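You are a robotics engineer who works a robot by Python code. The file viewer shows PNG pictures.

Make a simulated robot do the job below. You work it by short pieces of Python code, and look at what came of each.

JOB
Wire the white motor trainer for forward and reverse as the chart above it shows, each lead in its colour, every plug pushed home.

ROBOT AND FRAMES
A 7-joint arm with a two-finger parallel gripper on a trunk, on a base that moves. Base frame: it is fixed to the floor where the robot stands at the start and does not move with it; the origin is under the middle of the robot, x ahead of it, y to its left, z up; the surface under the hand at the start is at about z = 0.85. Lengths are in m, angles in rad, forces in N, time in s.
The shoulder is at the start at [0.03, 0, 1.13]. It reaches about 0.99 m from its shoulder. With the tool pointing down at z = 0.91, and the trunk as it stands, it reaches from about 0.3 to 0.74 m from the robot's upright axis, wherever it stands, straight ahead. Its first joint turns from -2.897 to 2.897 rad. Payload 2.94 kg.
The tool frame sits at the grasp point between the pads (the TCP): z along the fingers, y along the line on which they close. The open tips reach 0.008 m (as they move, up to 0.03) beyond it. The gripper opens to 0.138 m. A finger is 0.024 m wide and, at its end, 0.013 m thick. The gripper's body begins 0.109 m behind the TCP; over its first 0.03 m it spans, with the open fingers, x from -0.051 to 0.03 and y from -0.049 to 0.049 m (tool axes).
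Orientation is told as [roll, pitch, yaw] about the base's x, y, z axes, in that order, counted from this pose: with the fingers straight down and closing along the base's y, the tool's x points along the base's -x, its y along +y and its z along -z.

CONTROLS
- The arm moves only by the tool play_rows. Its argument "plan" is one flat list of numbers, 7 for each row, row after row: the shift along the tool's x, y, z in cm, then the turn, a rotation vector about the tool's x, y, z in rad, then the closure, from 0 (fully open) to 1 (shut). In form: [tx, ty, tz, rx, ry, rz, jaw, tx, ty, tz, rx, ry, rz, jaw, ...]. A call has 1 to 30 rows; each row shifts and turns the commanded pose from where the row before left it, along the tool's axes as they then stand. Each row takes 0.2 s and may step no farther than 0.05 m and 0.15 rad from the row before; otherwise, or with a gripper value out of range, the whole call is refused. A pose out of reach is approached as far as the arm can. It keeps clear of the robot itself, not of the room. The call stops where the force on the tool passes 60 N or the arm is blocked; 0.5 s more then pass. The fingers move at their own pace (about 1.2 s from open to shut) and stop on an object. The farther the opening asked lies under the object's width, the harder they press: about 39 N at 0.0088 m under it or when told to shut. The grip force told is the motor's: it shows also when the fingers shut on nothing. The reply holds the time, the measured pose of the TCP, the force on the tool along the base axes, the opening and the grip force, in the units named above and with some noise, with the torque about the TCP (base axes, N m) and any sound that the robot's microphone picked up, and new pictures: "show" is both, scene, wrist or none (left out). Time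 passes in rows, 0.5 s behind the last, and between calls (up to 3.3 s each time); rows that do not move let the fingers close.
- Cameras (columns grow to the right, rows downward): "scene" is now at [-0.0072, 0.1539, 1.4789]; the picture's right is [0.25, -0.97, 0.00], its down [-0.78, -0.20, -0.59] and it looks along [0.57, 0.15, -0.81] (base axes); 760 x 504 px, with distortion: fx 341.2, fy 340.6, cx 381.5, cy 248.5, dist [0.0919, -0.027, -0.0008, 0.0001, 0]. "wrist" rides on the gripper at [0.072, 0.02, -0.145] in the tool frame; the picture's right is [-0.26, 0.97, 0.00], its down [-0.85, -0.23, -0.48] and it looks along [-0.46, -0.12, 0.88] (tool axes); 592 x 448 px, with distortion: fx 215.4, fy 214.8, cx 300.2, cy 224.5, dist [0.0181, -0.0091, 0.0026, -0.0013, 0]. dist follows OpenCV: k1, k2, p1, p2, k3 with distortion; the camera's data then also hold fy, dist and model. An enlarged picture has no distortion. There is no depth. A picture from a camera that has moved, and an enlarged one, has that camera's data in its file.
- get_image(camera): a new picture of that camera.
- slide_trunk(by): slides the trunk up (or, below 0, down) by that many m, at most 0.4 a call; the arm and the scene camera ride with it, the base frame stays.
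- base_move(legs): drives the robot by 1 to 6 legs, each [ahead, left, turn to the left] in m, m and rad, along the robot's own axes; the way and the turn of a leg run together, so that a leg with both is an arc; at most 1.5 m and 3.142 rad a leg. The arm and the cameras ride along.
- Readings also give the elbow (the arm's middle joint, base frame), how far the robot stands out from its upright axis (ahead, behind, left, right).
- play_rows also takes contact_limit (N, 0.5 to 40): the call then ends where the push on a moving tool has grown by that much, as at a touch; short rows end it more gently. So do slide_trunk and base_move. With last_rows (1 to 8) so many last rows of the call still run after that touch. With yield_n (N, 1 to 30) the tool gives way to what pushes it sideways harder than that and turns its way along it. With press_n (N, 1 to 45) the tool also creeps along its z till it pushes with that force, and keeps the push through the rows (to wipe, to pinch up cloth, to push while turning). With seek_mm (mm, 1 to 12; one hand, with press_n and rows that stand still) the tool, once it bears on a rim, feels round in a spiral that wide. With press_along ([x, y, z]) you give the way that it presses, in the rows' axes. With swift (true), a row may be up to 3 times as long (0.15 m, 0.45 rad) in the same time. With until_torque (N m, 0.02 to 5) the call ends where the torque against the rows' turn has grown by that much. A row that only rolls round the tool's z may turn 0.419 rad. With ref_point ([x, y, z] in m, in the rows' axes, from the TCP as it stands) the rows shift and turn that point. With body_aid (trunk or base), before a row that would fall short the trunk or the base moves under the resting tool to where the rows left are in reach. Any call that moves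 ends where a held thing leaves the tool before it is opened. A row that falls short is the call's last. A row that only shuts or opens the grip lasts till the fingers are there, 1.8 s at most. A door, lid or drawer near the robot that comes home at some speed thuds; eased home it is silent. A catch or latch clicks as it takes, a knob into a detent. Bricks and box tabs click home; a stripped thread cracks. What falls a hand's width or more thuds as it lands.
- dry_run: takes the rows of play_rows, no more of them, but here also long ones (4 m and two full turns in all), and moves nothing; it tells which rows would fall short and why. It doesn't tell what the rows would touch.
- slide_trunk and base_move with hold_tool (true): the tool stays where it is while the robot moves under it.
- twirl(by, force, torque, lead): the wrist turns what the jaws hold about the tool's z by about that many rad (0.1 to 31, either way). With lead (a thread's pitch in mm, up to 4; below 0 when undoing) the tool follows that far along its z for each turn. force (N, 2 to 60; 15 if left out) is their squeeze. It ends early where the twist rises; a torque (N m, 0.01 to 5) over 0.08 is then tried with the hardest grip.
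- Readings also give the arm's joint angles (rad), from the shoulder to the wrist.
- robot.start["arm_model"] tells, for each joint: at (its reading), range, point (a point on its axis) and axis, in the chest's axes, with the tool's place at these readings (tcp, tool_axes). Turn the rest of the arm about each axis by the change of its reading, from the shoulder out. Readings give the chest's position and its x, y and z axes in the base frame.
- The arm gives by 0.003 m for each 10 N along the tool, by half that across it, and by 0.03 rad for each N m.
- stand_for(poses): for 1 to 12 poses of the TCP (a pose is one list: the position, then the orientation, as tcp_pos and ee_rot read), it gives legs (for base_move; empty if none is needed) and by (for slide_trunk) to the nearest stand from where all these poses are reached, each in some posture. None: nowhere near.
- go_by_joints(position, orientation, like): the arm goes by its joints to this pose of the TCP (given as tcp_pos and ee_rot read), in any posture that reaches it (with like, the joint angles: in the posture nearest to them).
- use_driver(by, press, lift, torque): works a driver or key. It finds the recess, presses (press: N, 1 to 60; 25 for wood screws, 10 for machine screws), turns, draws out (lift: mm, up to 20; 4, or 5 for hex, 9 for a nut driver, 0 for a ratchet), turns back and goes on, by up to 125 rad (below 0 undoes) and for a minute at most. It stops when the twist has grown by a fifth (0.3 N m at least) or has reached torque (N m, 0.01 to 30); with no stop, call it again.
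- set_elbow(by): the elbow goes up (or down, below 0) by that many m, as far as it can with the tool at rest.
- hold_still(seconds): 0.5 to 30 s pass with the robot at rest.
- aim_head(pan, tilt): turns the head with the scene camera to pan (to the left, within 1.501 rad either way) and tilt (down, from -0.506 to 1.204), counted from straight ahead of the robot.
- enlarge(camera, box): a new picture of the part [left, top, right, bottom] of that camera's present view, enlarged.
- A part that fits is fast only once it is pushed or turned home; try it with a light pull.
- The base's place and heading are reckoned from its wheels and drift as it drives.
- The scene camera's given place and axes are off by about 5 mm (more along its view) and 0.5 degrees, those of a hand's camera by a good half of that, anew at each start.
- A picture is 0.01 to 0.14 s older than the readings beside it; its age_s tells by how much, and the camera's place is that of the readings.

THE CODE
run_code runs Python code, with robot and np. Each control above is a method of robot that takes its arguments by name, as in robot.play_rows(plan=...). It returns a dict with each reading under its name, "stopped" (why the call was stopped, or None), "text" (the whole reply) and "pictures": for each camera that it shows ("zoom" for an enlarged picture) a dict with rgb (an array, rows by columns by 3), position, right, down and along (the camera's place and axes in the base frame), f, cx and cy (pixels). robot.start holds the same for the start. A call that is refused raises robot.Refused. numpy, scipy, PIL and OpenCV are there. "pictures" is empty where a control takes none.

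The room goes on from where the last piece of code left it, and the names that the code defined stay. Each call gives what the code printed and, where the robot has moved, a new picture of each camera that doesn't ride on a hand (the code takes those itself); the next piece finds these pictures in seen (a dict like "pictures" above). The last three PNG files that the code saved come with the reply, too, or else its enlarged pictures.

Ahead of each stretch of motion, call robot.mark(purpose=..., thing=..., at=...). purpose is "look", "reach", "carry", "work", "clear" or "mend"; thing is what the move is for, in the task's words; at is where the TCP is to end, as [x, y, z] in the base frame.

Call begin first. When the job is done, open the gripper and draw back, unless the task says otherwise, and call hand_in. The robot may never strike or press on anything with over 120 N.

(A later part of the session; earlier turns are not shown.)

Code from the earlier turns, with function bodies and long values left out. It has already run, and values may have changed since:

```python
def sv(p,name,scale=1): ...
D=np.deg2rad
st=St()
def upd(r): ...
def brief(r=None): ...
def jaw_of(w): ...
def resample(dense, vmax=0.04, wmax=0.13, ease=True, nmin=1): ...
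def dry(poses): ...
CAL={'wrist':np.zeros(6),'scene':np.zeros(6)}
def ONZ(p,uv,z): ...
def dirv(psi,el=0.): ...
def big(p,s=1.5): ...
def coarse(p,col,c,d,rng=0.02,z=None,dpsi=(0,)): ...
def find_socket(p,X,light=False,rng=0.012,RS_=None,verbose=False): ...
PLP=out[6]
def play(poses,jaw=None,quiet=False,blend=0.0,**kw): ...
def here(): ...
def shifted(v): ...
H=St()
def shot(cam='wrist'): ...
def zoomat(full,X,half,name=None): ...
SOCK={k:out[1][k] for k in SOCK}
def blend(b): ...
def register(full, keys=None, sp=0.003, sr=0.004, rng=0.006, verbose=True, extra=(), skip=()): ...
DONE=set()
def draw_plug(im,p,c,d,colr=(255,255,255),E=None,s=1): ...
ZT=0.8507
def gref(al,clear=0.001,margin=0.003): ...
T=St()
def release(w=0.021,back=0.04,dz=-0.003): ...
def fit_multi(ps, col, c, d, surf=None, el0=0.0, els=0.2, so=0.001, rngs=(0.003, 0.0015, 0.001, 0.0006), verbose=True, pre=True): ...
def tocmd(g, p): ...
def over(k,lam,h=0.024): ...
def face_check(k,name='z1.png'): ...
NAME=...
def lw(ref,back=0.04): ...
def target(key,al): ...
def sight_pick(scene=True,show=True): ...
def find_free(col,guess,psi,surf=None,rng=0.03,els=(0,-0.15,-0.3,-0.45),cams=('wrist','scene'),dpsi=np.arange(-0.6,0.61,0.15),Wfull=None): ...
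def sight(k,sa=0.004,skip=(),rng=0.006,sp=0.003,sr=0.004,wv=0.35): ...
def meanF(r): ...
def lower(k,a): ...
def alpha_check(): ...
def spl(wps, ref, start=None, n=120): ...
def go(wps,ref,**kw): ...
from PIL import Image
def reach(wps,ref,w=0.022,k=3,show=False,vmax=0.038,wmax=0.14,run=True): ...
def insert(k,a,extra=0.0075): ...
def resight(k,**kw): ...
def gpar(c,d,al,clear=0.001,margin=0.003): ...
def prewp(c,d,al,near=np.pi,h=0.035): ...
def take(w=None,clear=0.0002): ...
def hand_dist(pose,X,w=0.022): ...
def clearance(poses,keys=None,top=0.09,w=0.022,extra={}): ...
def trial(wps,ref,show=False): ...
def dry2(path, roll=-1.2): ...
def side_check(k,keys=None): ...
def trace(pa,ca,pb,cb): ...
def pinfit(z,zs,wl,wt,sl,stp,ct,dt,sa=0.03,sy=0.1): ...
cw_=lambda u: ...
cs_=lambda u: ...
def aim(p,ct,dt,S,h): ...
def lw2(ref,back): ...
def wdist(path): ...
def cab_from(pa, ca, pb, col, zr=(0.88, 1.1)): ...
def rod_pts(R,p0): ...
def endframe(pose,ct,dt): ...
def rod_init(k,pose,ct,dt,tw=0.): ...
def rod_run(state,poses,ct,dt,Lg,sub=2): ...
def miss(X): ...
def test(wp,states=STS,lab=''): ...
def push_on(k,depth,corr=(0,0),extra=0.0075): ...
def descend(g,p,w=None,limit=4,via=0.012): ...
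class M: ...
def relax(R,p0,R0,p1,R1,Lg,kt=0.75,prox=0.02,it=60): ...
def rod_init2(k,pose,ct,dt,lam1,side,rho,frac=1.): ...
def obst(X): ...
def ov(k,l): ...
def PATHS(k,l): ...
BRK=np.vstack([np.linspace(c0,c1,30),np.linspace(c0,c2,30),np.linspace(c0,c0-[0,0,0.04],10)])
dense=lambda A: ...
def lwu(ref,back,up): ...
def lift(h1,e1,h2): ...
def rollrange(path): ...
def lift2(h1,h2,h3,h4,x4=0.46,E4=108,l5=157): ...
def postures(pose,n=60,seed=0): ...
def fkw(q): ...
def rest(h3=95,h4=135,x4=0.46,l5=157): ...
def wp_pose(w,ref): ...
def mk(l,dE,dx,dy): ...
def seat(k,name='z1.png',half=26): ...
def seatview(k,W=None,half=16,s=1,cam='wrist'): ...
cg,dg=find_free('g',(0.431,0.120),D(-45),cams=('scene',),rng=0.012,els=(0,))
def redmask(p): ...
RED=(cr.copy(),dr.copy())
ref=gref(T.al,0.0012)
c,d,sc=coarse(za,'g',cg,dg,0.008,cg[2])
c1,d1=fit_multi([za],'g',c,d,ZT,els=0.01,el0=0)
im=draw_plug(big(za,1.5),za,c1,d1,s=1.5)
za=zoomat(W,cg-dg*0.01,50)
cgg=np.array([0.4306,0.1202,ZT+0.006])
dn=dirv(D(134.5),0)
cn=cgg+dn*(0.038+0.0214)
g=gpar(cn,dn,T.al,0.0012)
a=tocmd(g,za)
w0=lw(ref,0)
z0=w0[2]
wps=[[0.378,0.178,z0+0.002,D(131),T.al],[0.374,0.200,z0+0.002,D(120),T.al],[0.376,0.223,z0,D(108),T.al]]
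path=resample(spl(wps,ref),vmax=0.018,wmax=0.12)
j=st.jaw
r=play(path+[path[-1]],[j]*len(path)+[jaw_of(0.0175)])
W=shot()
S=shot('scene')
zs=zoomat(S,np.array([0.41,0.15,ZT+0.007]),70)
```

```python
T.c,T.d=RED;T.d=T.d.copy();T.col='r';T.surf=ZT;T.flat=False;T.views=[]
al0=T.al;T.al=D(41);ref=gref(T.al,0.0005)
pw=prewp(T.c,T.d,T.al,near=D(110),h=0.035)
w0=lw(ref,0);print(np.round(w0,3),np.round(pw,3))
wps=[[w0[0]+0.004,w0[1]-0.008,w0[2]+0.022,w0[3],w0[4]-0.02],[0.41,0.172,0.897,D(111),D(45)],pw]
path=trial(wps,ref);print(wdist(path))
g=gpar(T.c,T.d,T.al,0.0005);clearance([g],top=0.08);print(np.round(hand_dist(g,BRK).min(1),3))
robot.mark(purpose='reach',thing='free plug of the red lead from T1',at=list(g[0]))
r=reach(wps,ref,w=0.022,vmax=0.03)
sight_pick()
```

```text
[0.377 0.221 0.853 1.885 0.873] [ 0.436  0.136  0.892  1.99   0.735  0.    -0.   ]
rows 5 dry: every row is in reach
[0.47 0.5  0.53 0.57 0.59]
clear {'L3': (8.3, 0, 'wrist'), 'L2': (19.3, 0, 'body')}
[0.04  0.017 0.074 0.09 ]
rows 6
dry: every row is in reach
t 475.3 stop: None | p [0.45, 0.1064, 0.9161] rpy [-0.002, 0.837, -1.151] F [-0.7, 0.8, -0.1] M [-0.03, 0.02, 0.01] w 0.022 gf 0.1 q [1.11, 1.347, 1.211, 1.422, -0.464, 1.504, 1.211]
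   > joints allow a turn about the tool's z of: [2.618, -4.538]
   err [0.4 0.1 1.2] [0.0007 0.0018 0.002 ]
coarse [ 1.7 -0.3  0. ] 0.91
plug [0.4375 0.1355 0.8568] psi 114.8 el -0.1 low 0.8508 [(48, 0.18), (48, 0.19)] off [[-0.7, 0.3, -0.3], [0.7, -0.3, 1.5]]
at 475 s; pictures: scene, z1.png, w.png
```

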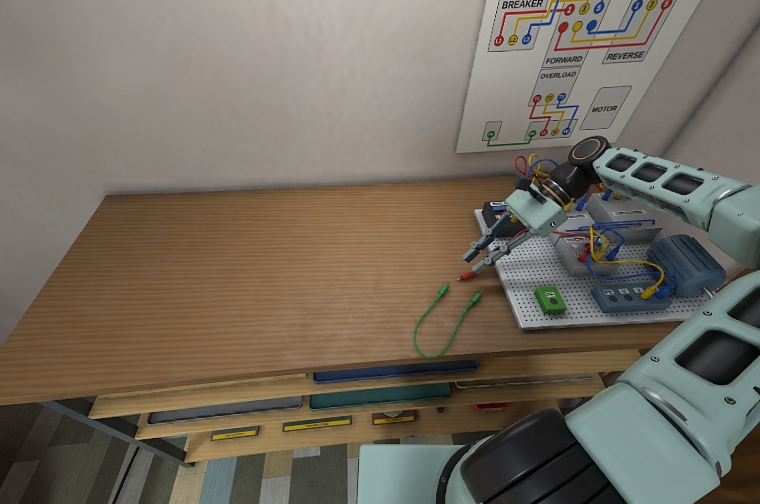

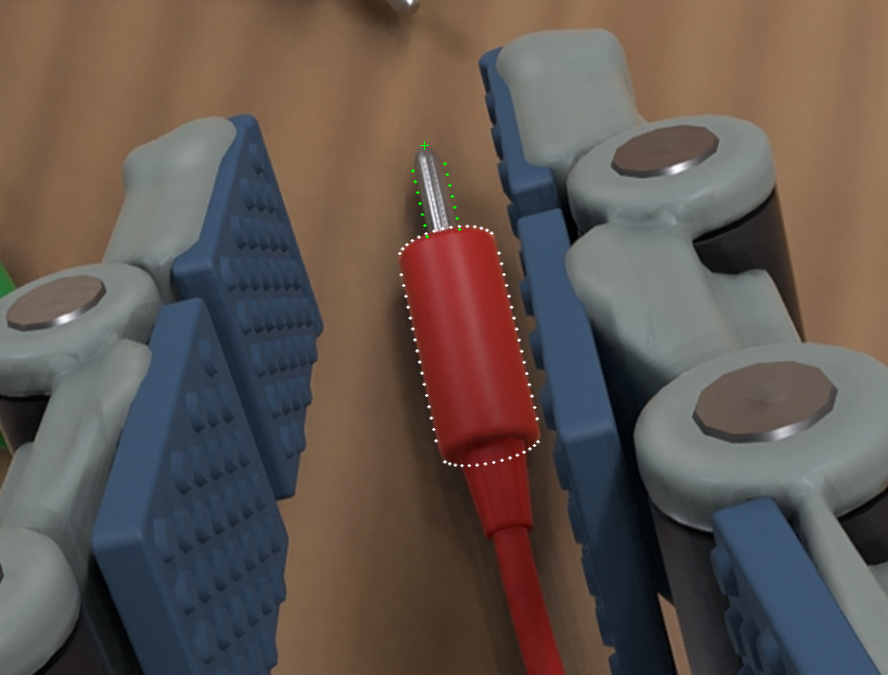

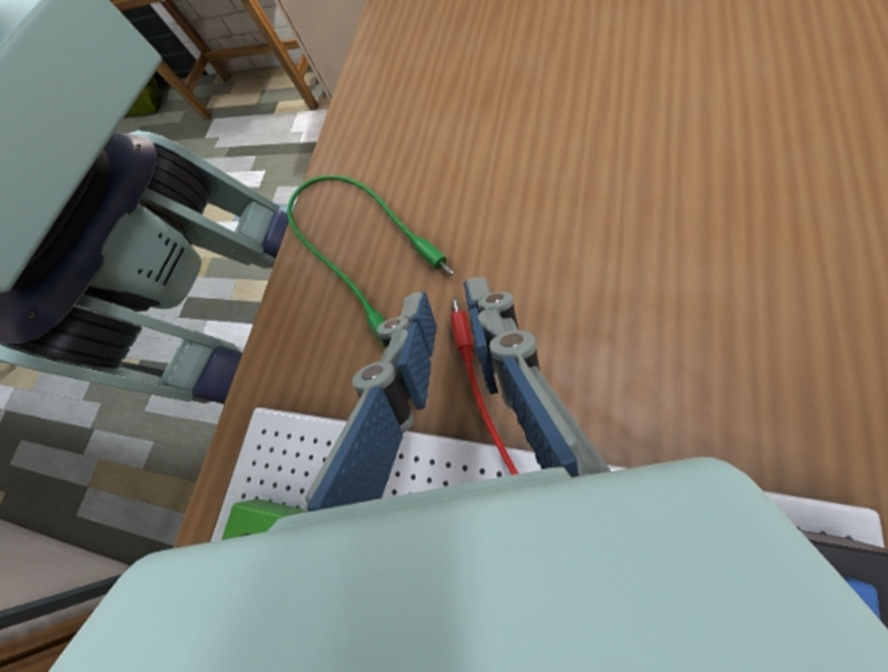

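```python
T.g=gpar(T.c1,T.d1,T.al,0.0005)
ok=take(clear=0.0005);print(ok)
alpha_check()
```

```text
t 477.5 stop: None | p [0.4492, 0.1073, 0.879] rpy [0.01, 0.85, -1.136] F [0.6, -0.2, 0.4] M [-0.01, 0.02, 0.02] w 0.022 gf 0.1 q [1.091, 1.401, 1.162, 1.398, -0.483, 1.477, 1.159]
   > joints allow a turn about the tool's z of: [2.793, -4.538]
   err [-0.5  1.6  0.4] [ 0.0012 -0.0058 -0.0044]
plug [0.436  0.1352 0.8577] psi 114.7 el -0.1 low 0.8517 [(48, 0.32)]
tool c [ 3.9089  0.3695 38.8388] alpha 41.0 dy -0.003 | axis over C1 5.5 face past C2 2.1
trim [ 0.7 -0.6  0. ]
t 478.2 stop: None | p [0.4495, 0.1072, 0.8789] rpy [0.003, 0.856, -1.142] F [0.1, -0.4, -0.4] M [0.0, 0.01, 0.01] w 0.0119 gf 38.7 q [1.087, 1.403, 1.161, 1.393, -0.482, 1.482, 1.159]
   > mean force: [0.07, -0.04, 0.1]
   > joints allow a turn about the tool's z of: [2.793, -4.538]
   err [-0.2  1.5  0.3] [ 0.0047  0.0009 -0.0051]
held n 24 moved [ 0.7   0.04 -1.82] tool c [ 4.613   0.0381 37.0187] alpha 41.0 dy 0.007 | axis over C1 7.3 face past C2 1.2
held n 24 moved [ 0.13  0.05 -0.31] tool c [ 4.743   0.0912 36.7078] alpha 41.0 dy 0.008 | axis over C1 7.6 face past C2 1.1
v by size 7.6 by height 5.8 -> 6.1
True
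apex 13.9 grad 0.94 alpha 41.0 -> 41.1
at 478 s; pictures: scene, z1.png
```

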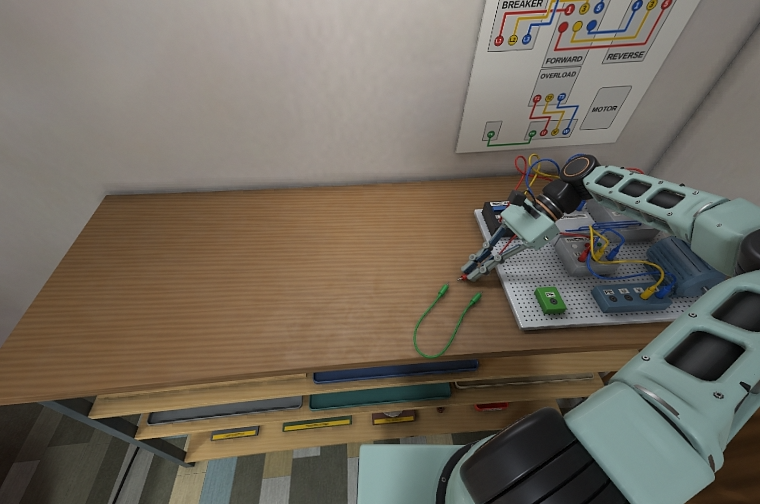

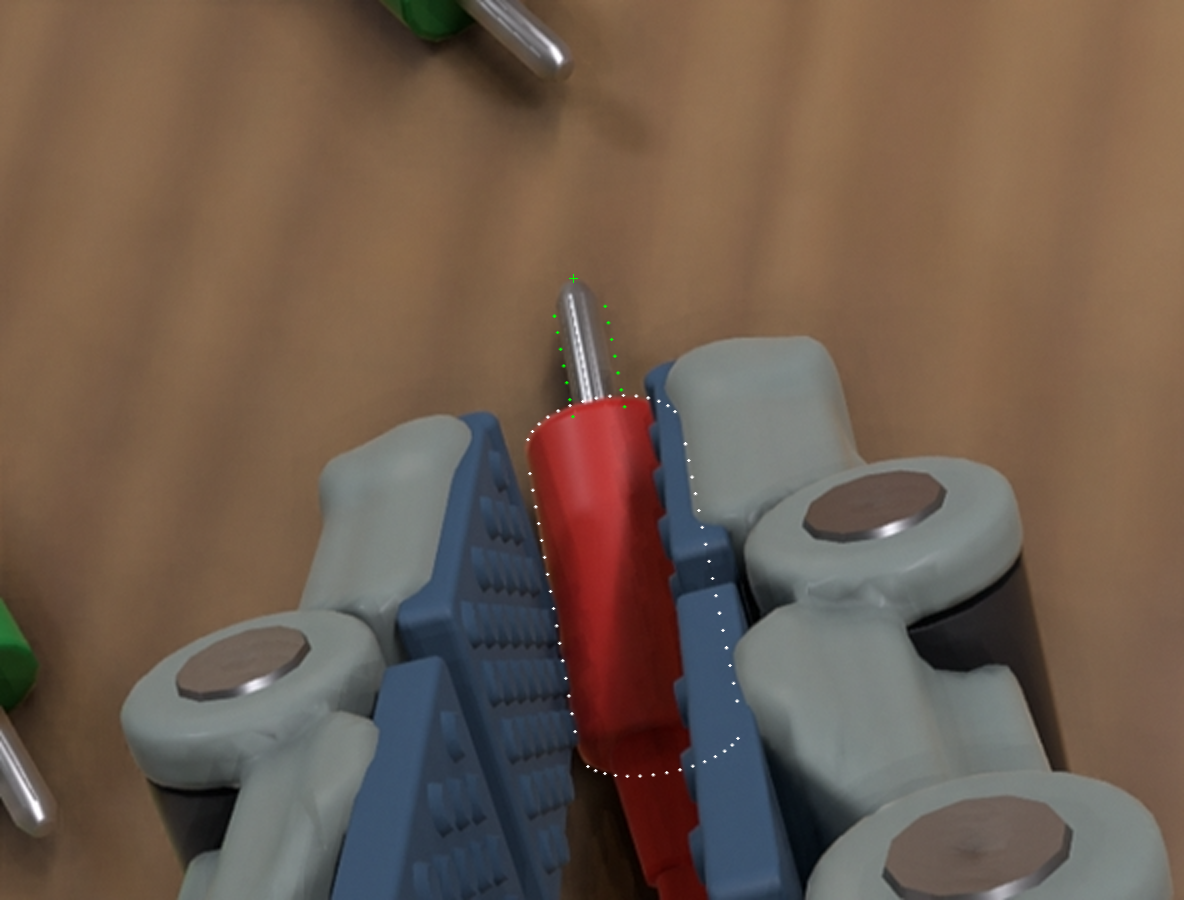

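```python
blend(0.5);E_=np.pi/2+H.al
S=shot('scene');zs=zoomat(S,SOCK['U']+[0.03,0.02,0.02],90);sv(zs,'z1.png',1.5)
w0=lw(H.ct,0);print(np.round(w0,3))
wps=[[w0[0]-0.003,w0[1]-0.004,w0[2]+0.03,w0[3]+0.02,w0[4]+0.08],[0.405,0.06,0.95,D(128),D(72)],[0.365,-0.04,0.965,D(155),D(103)],[0.345,-0.13,0.945,D(180),D(125)],[0.357,-0.168,0.924,D(187),E_],over('U',187)]
path=trial(wps,H.ct,show=True);print(wdist(path));print(dry2(path));print(rollrange(path));clearance(path,top=0.07,w=0.012)
```

```text
[0.437 0.135 0.857 2.    0.717]
rows 16 
[ 1.04  1.23  1.01  1.44 -0.32  1.42  1.06] e0.0000 elb [ 0.21 -0.1   1.23] wr [ 0.532 -0.073  1.087]
[ 1.03  0.89  0.92  1.6  -0.27  1.34  0.96] e0.0000 elb [ 0.19 -0.05  1.34] wr [ 0.505 -0.041  1.19 ]
[ 1.03  0.61  0.83  1.76 -0.28  1.2   0.78] e0.0000 elb [0.15 0.   1.41] wr [ 0.462 -0.016  1.247]
[ 1.06  0.38  0.75  1.95 -0.28  0.98  0.54] e0.0000 elb [0.11 0.06 1.45] wr [0.403 0.001 1.269]
[ 1.18  0.19  0.71  2.15 -0.19  0.71  0.16] e0.0000 elb [0.07 0.11 1.48] wr [ 0.333 -0.003  1.272]
[ 1.39  0.1   0.69  2.3   0.17  0.45 -0.55] e0.0000 elb [0.05 0.13 1.48] wr [ 0.259 -0.036  1.255]
[ 1.8   0.24  0.86  2.33  0.67  0.39 -1.49] e0.0000 elb [0.01 0.07 1.47] wr [ 0.191 -0.098  1.219]
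[ 1.97  0.64  0.92  2.14  0.48  0.43 -1.75] e0.0000 elb [-0.05 -0.04  1.4 ] wr [ 0.157 -0.19   1.163]
[ 1.97  0.72  0.96  2.11  0.31  0.39 -1.61] e0.0000 elb [-0.06 -0.06  1.38] wr [ 0.166 -0.198  1.151]
dry: every row is in reach
[0.59 0.57 0.55 0.53 0.51 0.49 0.46 0.43 0.4  0.37 0.35 0.34 0.34 0.36 0.4  0.41]
(16, 'every row is in reach')
['>3.6', (2.76, ' joint 7 at its end (1')]
clear {'L3': (21.2, 0, 'body'), 'L2': (17.9, 0, 'body'), 'V': (6.7, 15, 'finger')}
at 478 s; pictures: scene, z1.png
```

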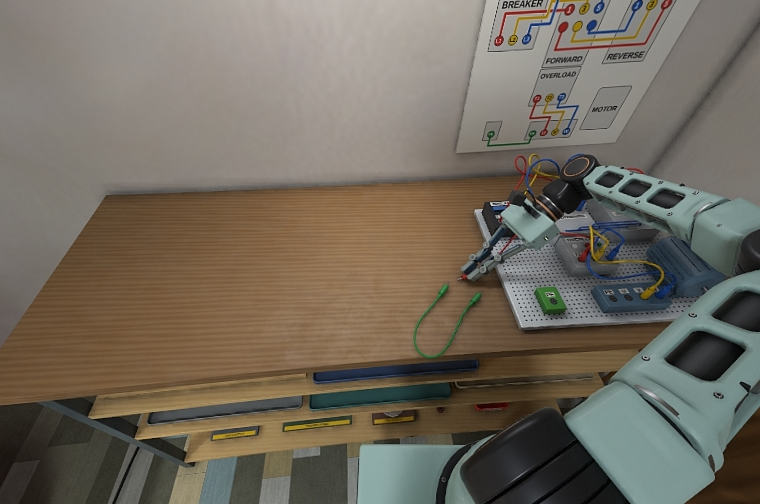

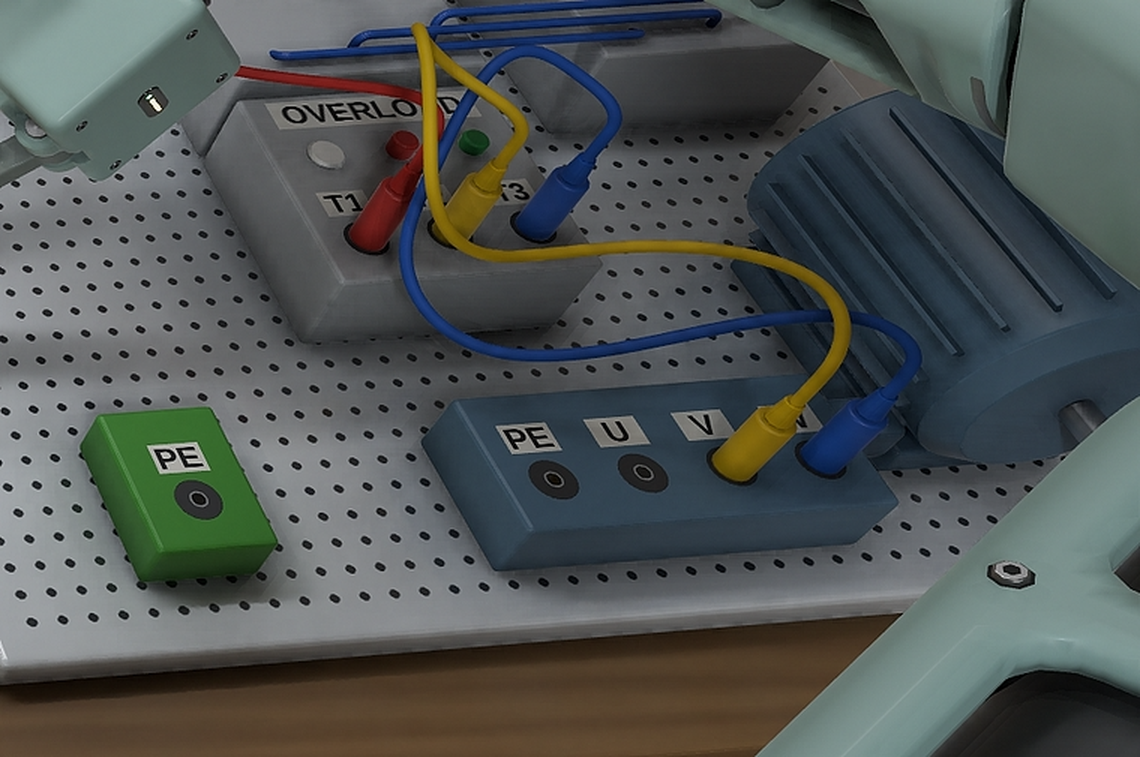

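```python
robot.mark(purpose='carry',thing='red lead plug to '+NAME['U'],at=list(path[-1][0]))
r=go(wps,H.ct)
a=sight('U',wv=0.15)
```

```text
rows 17
dry: every row is in reach
t 482.1 stop: None | p [0.3429, -0.1763, 0.9457] rpy [0.002, -0.716, 0.123] F [0.6, -0.4, -0.5] M [-0.02, 0.01, 0.04] w 0.0119 gf 38.7 q [2.217, 1.47, 1.585, 2.101, -1.264, 0.843, -0.326]
   > joints allow a turn about the tool's z of: [5.236, -2.618]
   err [-0.2 -0.3 -0.3] [0.0015 0.0004 0.0021]
reg [-0.44 -0.9  -0.84  0.61  1.21 -0.9 ] sd [0.67 0.77 0.56 3.82 3.16 1.04]
    {'MPE': [-0.2, -0.1], 'U': [0.1, 0.1], 'PE': [0.0, 0.0]}
held n 24 moved [ 0.07  0.16 -0.25] tool c [ 4.2537  0.0943 37.9886] alpha 41.0 dy 0.010 | axis over C1 6.4 face past C2 1.7
v grasp 6.1 now 6.4; sideways slip 0.14
tip-socket [ 0.19 -1.39 11.27] tilt [-0.003 -0.001 -0.   ]
at 482 s; pictures: scene, z1.png, w.png
```

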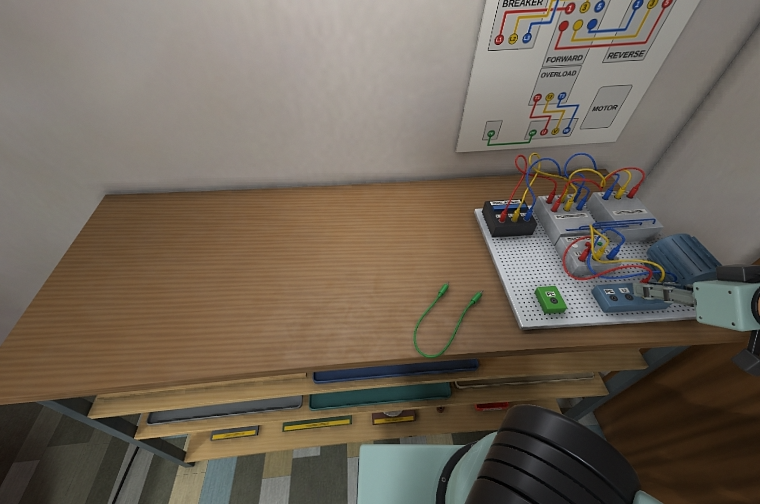

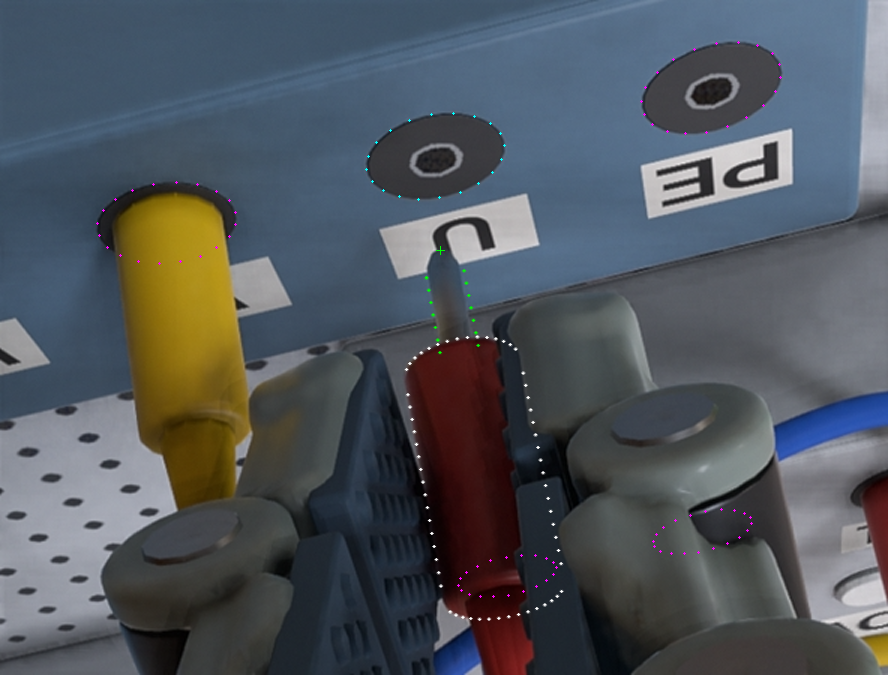

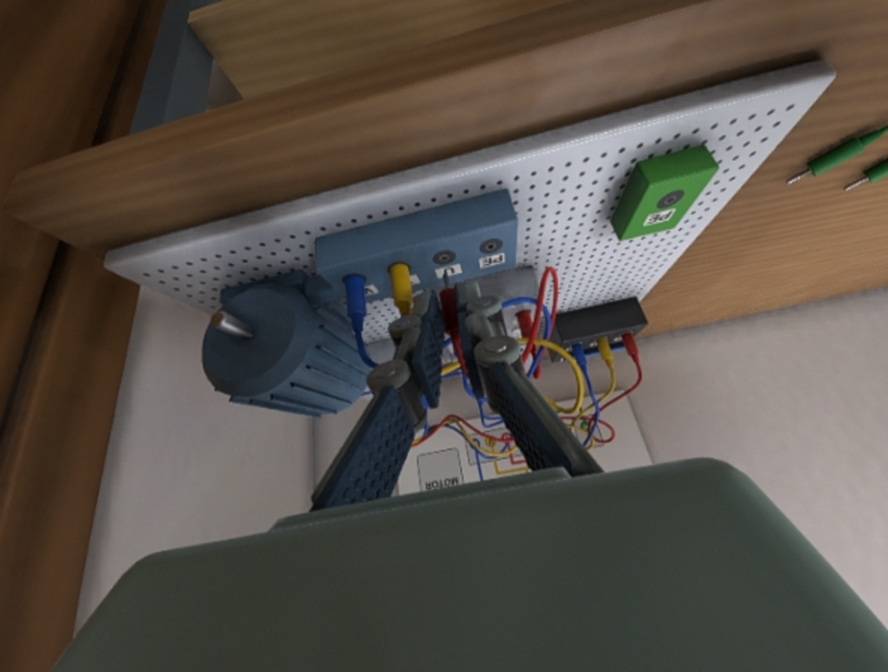

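```python
lower('U',a); a=resight('U'); side_check('U',keys=['MPE','PE'])
```

```text
t 483.2 stop: None | p [0.3425, -0.176, 0.9371] rpy [0.002, -0.716, 0.121] F [0.6, 1.3, -0.8] M [-0.02, 0.0, 0.0] w 0.0119 gf 38.8 q [2.218, 1.475, 1.566, 2.108, -1.281, 0.827, -0.323]
   > joints allow a turn about the tool's z of: [5.236, -2.618]
   err [-0.4 -1.5 -0.6] [0.0041 0.0011 0.0001]
reg [-1.83  0.16 -0.13  0.23  1.07 -1.88] sd [0.65 0.75 0.54 3.81 3.17 0.96]
    {'MPE': [-0.2, -0.1], 'U': [0.2, 0.1], 'PE': [0.0, -0.0]}
tip-socket [0.11 0.24 2.83] tilt [-0.003 -0.001 -0.   ]
v 0.006178486963408051
at 483 s; pictures: scene, z1.png, z2.png
```

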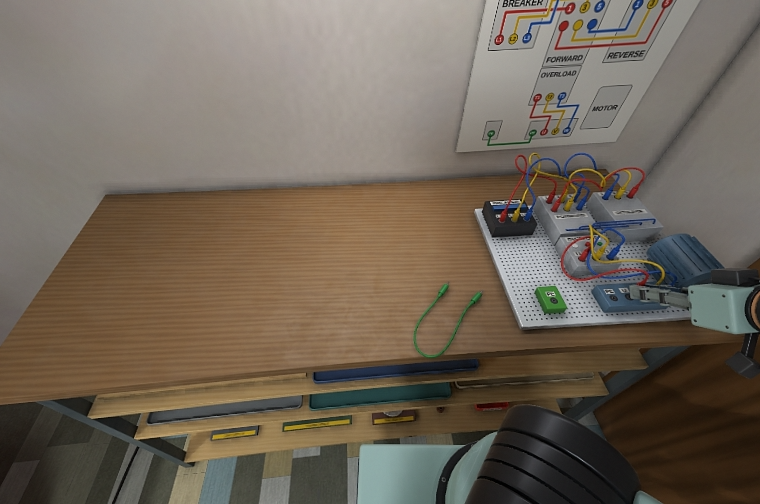

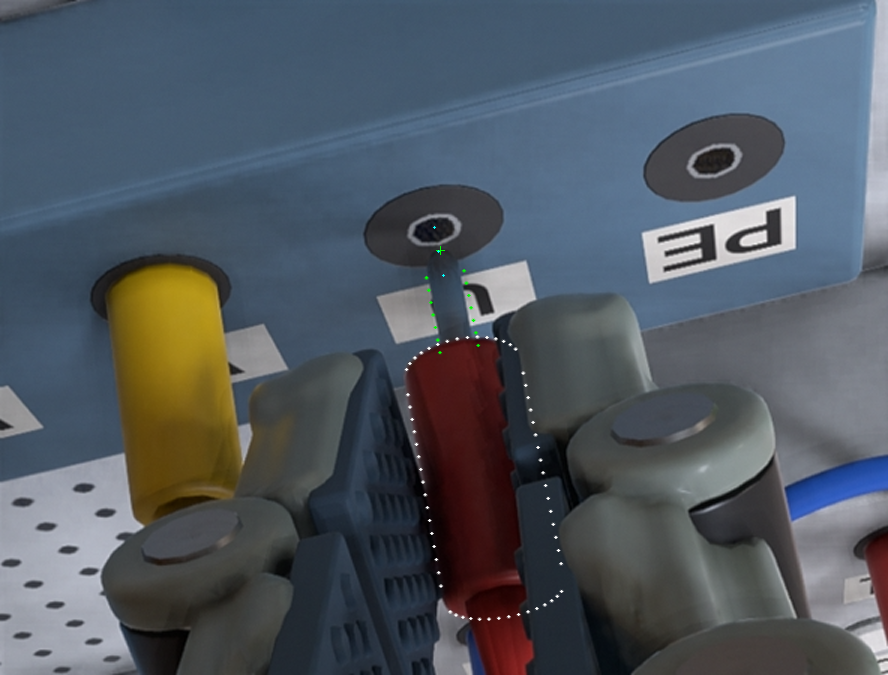

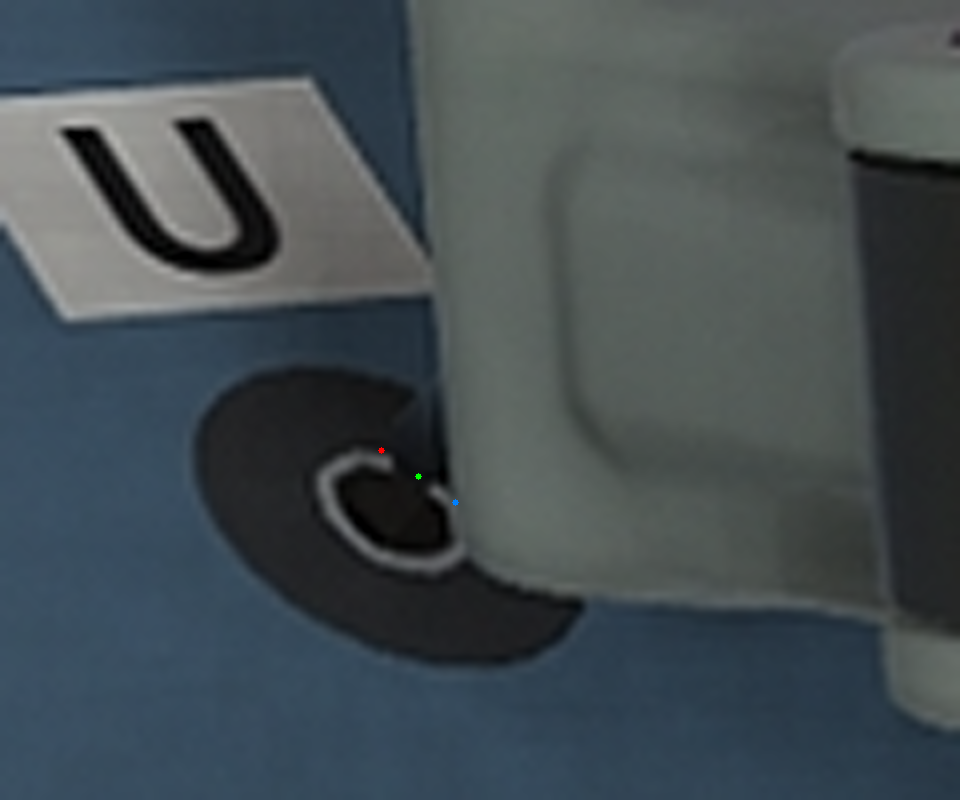

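```python
def pull(k,first=True,off=0.0016):
    b=here()
    if first:
        up=max(H.F[2],0)*0.00048+off;a=(b[0]+np.array([0,0,up]),b[1]);r=play([(b[0]+np.array([0,0,up*0.6]),b[1]),a,a,a])
    if not first or meanF(r)[2]>-1.5:
        up=float(np.clip((meanF(r)[2]+3.2)*0.00045,0.001,0.003)) if first else 0.0015
        a=shifted([0,0,up]);r=play([a,a,a])
    e=face_check(k);return e[2]<0.9,meanF(r)
ok=insert('U',a);print(ok,H.snap,getattr(H,'e',None))
if H.snap:
    print(pull('U'))
    W=shot();z=zoomat(W,SOCK['U']+[0,0,0.003],50);register(W,extra=[z],skip=['U'])
    Image.fromarray(np.hstack([seatview(k,W) for k in ('V','U')])).save('z2.png')
```

```text
t 484.6 stop: None | p [0.3419, -0.1748, 0.9294] rpy [-0.012, -0.718, 0.131] F [0.0, 0.4, 2.3] M [0.0, -0.03, 0.0] w 0.0119 gf 38.7 q [2.22, 1.478, 1.543, 2.119, -1.307, 0.803, -0.321]
   > joints allow a turn about the tool's z of: [5.236, -2.618]
   err [-0.8 -0.1  0.5] [-0.0034 -0.0014  0.0009]
t 486.3 stop: None | p [0.3424, -0.1753, 0.9203] rpy [-0.015, -0.727, 0.13] F [-3.9, 1.3, 19.5] M [0.09, -0.34, 0.06] w 0.0119 gf 39.0 q [2.224, 1.492, 1.518, 2.119, -1.321, 0.778, -0.333]
   > joints allow a turn about the tool's z of: [5.411, -2.618]
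   > heard: snap
   err [-1.3 -0.8  6.9] [-0.0045 -0.0106 -0.0021]
held n 24 moved [ 0.1  -0.08 -0.18] tool c [ 4.2802 -0.0089 38.0051] alpha 41.1 dy 0.008 | axis over C1 6.4 face past C2 1.7
face-socket [-0.4   0.12  0.11]
True True [-0.4036  0.1185  0.1069]
t 487.2 stop: None | p [0.3432, -0.1743, 0.922] rpy [-0.01, -0.709, 0.127] F [-1.3, -0.3, -4.8] M [0.0, 0.13, 0.01] w 0.0119 gf 38.8 q [2.213, 1.494, 1.529, 2.115, -1.332, 0.808, -0.314]
   > mean force: [-1.08, 0.14, -4.05]
   > joints allow a turn about the tool's z of: [5.236, -2.618]
   err [-0.5  0.2 -2.4] [-0.0031  0.0077 -0.0017]
held n 24 moved [ 0.27 -0.06 -0.38] tool c [ 4.4468  0.0156 37.8076] alpha 41.2 dy 0.009 | axis over C1 6.6 face past C2 1.7
face-socket [-0.34  0.15  0.14]
(np.True_, array([-1.08,  0.14, -4.05]))
reg [-0.34 -0.66  0.79  0.15 -0.05 -2.53] sd [0.68 0.74 0.7  3.87 3.78 1.03]
    {'MPE': [0.0, 0.0], 'PE': [-0.0, -0.0]}
at 487 s; pictures: scene, z1.png, z2.png
```

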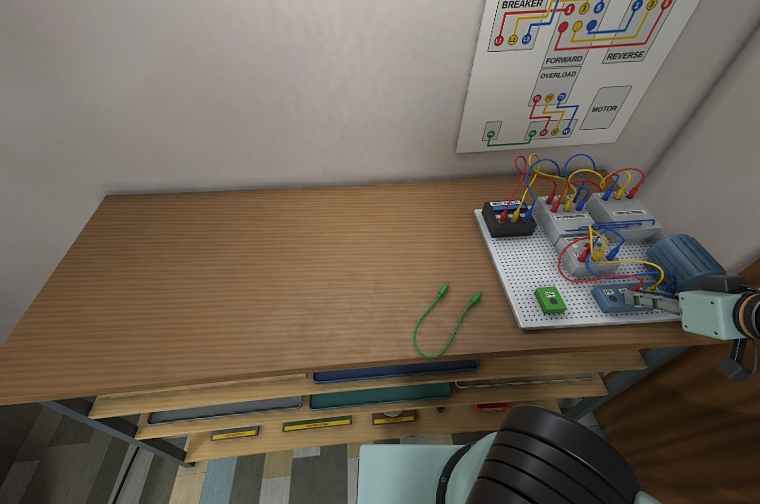

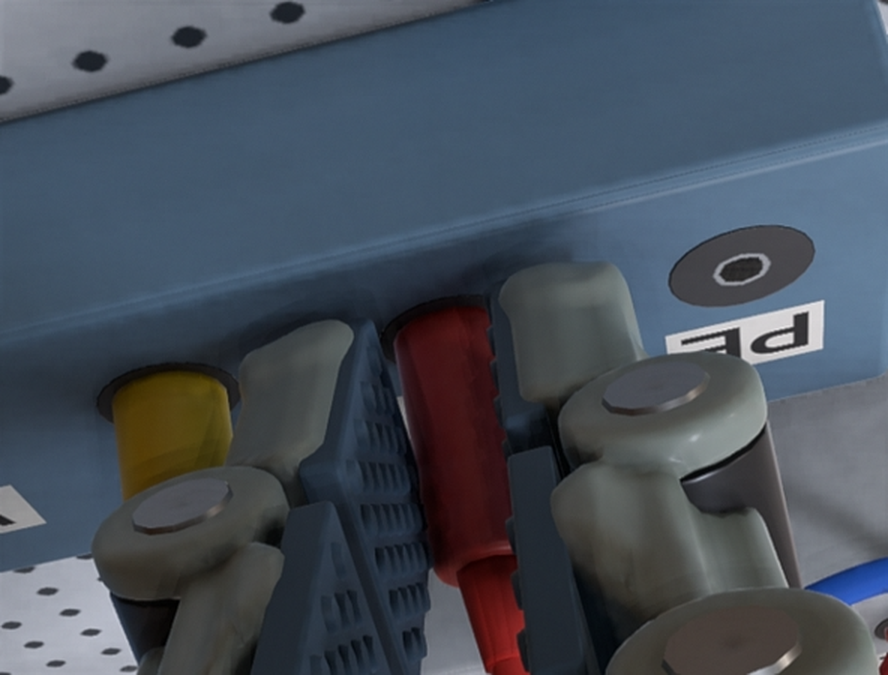

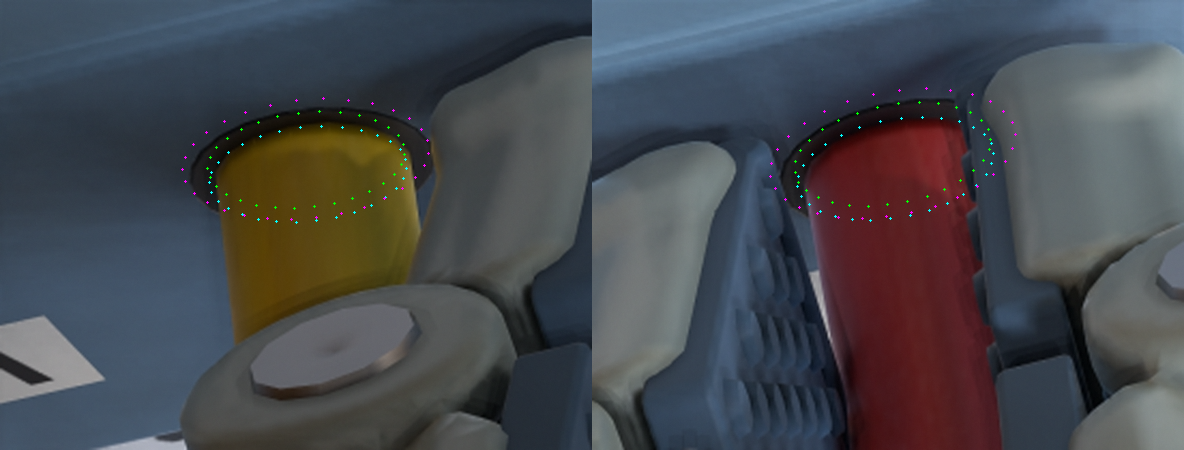

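```python
robot.mark(purpose='clear',thing='plug in '+NAME['U'],at=list(st.cp-st.cR[:,2]*0.04));DONE.add('U')
release(0.0175,dz=-0.0024);blend(0.4)
W=shot();z=zoomat(W,SOCK['U']+[0,0,0.003],50);register(W,extra=[z],skip=['U'])
Image.fromarray(np.hstack([seatview(k,W) for k in ('V','U')])).save('z2.png')
S=shot('scene');g1=ONZ(S,(447,286),ZT+0.006);g2=ONZ(S,(479,295),ZT+0.006);print(g1,g2)
c2_,d2_=find_free('g',g2[:2],D(-45),cams=('scene',),rng=0.012,els=(0,))
c1_,d1_=find_free('g',g1[:2],D(-42),cams=('scene',),rng=0.012,els=(0,))
PLP['G1']=(c1_,d1_);PLP['G2']=(c2_,d2_)
```

```text
reg [-1.17 -0.29 -1.38  0.27  0.13 -0.8 ] sd [0.67 0.73 0.7  3.87 3.79 1.03]
    {'MPE': [-0.0, 0.0], 'PE': [0.0, -0.0]}
[0.4146 0.1723 0.8567] [0.3911 0.1064 0.8567]
scene coarse 0.87 [0.3915 0.1056 0.8567] [ 0.7071 -0.7071  0.    ]
plug [0.3921 0.1058 0.8569] psi -43.5 el 0.4 low 0.8507 [(48, 0.1)] off [[0.0, 0.0, -0.1]]
plug [0.3921 0.1058 0.8569] psi -43.5 el 0.4 low 0.8507 [(48, 0.1)] off [[-0.0, -0.0, -0.1]]
scene coarse 0.86 [0.4145 0.1751 0.8567] [ 0.8348 -0.5506  0.    ]
plug [0.4143 0.1745 0.8569] psi -35.3 el 0.5 low 0.8507 [(48, 0.16)] off [[-0.0, 0.0, -0.2]]
plug [0.4143 0.1745 0.8569] psi -35.3 el 0.5 low 0.8507 [(48, 0.16)] off [[-0.0, 0.0, -0.2]]
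at 488 s; pictures: scene, z2.png, z1.png
```

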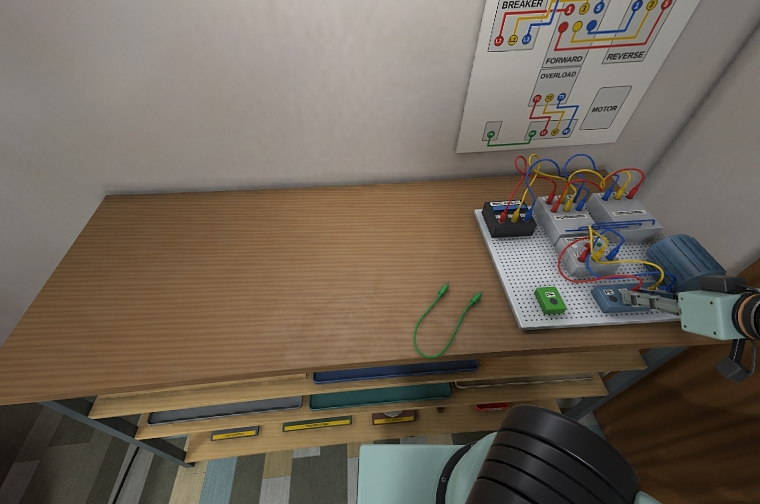

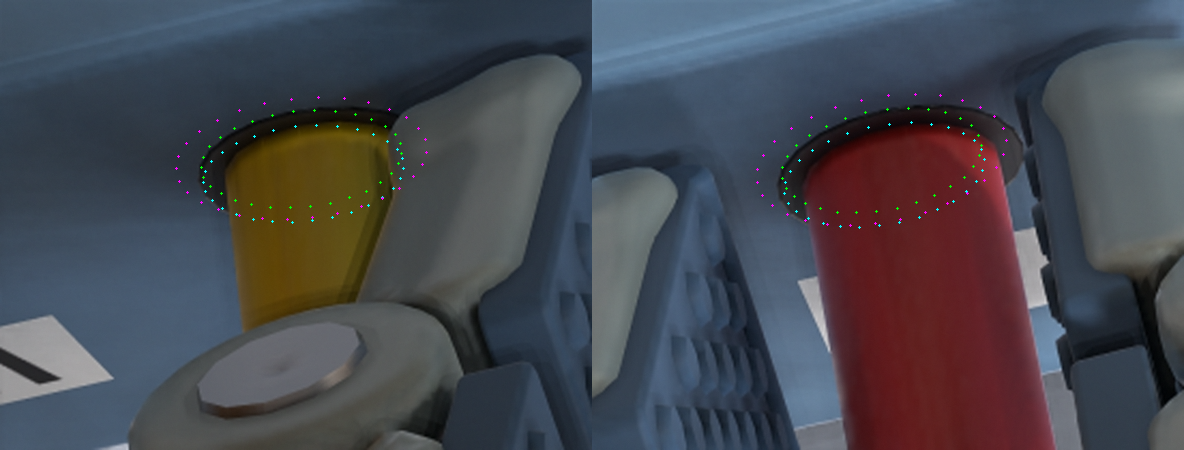

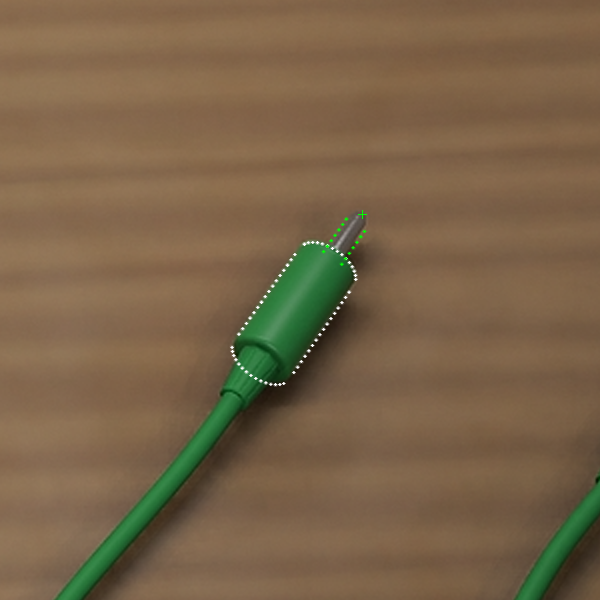

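```python
from scipy.spatial.transform import Rotation as Rot
print(st.sg,CAL.get(st.sg))
def mk(al,z1=0.97):
    ref=target('G1',al);pw=prewp(T.c,T.d,T.al,near=D(325),h=0.035)
    wps=[lwu(ref,0.04,0.0),[0.345,-0.12,z1,D(200),D(118)],[0.39,0.0,z1+0.01,D(245),D(96)],[0.42,0.12,0.95,D(295),D(72)],pw]
    return ref,wps
for al in (50,54):
    ref,wps=mk(al);path=trial(wps,ref);print(wdist(path))
    g=gpar(T.c,T.d,T.al,0.0005);dry(path[::2]+[path[-1],g])
# equivalent of a raised trunk: lower the poses
for dz in (0.1,0.15,0.2):
    ref,wps=mk(46);path=resample(spl(wps,ref),vmax=0.038,wmax=0.147);g=gpar(T.c,T.d,T.al,0.0005)
    print('trunk',dz);pp=[(p-np.array([0,0,dz]),R) for p,R in path+[g]];dry(pp);print(wdist(pp)[-4:])
for dx in (0.06,0.1):
    print('base',dx);pp=[(p+np.array([dx,0,0]),R) for p,R in path+[g]];dry(pp);print(wdist(pp)[-4:])
```

```text
None None
rows 22 dry: would fall short: row 22 (row 22: joint 4 at its end (1 is at the shoulder); short by 0.01 m and 0.052 rad; the last pose is in reach with the trunk moved by -0.1 m; with body_aid the robot looks for a place from which the rows are in reach)
[0.4  0.41 0.41 0.42 0.43 0.44 0.45 0.45 0.45 0.46 0.45 0.45 0.44 0.43 0.42 0.4  0.38 0.36 0.33 0.3  0.27 0.25]
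dry: would fall short: row 12, 13 (row 12: joint 4 at its end (1 is at the shoulder); short by 0.01 m and 0.052 rad; the last pose is in reach with the trunk moved by 0.05 m; with body_aid the robot looks for a place from which the rows are in reach)
rows 22 dry: every row is in reach
[0.4  0.41 0.41 0.42 0.43 0.44 0.45 0.45 0.45 0.46 0.45 0.45 0.44 0.43 0.42 0.41 0.39 0.36 0.34 0.31 0.28 0.26]
dry: would fall short: row 12 (row 12: joint 4 at its end (1 is at the shoulder); short by 0.003 m and 0.017 rad; the last pose is in reach with the trunk moved by 0.05 m; with body_aid the robot looks for a place from which the rows are in reach)
trunk 0.1
dry: every row is in reach
[0.29 0.28 0.27 0.29]
trunk 0.15
dry: every row is in reach
[0.31 0.3  0.3  0.32]
trunk 0.2
dry: every row is in reach
[0.33 0.32 0.33 0.35]
base 0.06
dry: every row is in reach
[0.35 0.31 0.3  0.3 ]
base 0.1
dry: every row is in reach
[0.38 0.35 0.34 0.34]
at 488 s; pictures: scene
```

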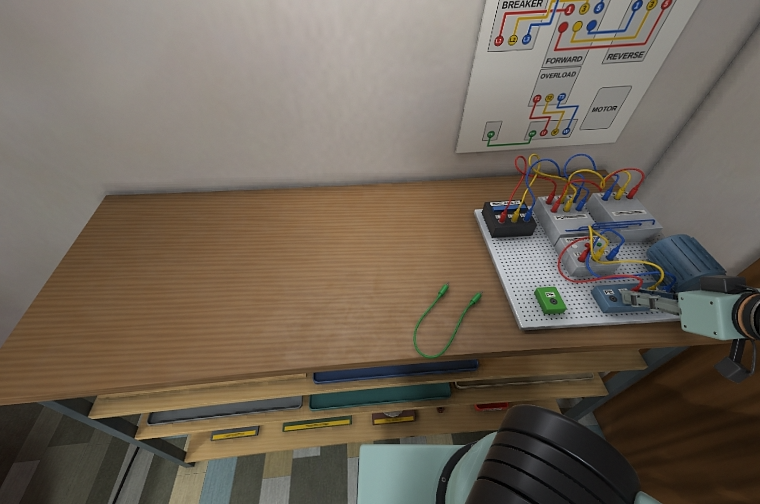

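```python
def scene_socks(keys=('MPE','PE')):
    S=shot('scene');out={}
    for k in keys:
        z=zoomat(S,SOCK[k],63)
        try:o=find_socket(z,SOCK[k],False,0.008)
        except Exception as e:o=None
        if o is not None: out[k]=ONZ(z,o['uv'],SOCK[k][2])
    return out
b=here();back=b[0]-b[1][:,2]*0.04
robot.mark(purpose='clear',thing='plug in '+NAME['U'],at=list(back))
r=play([(b[0]-b[1][:,2]*x,b[1]) for x in (0.012,0.028,0.04)])
before=scene_socks();print({k:np.round((v-SOCK[k])*1e3,1) for k,v in before.items()})
p0=st.p.copy();R0=st.R.copy()
robot.mark(purpose='reach',thing='green lead',at=list(st.p-[0.09,0,0]))
r=robot.base_move(legs=[[-0.09,0,0]]);upd(r);brief(r);print(r['robot x, y, heading'],r['chest position'])
st.cp=st.cp+(st.p-p0);st.cR=st.R@R0.T@st.cR
after=scene_socks();print({k:np.round((v-SOCK[k])*1e3,1) for k,v in after.items()})
```

```text
t 489.4 stop: None | p [0.3165, -0.1776, 0.9508] rpy [-0.011, -0.717, 0.129] F [-1.1, -0.4, 0.3] M [-0.03, 0.0, 0.01] w 0.0175 gf 0.0 q [2.293, 1.473, 1.597, 2.136, -1.239, 0.857, -0.377]
   > joints allow a turn about the tool's z of: [5.236, -2.618]
   err [-1.3  0.  -1. ] [-0.0017 -0.0002 -0.001 ]
{'MPE': array([-0.4,  1. ,  0. ]), 'PE': array([-0.3,  0.9,  0. ])}
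t 490.7 stop: None | p [0.2287, -0.1791, 0.9501] rpy [-0.011, -0.717, 0.129] F [0.1, -0.2, -0.3] M [-0.02, -0.02, 0.0] w 0.0175 gf 0.0 q [2.293, 1.475, 1.597, 2.135, -1.237, 0.857, -0.379]
[-0.106, 0.1829, -0.001] [-0.1065, 0.1829, 1.1266]
{'MPE': array([-0.7,  0.6,  0. ]), 'PE': array([-0.6,  0.6,  0. ])}
at 491 s; pictures: scene, 1520_zoom.png, 1523_zoom.png, 1524_zoom.png
```

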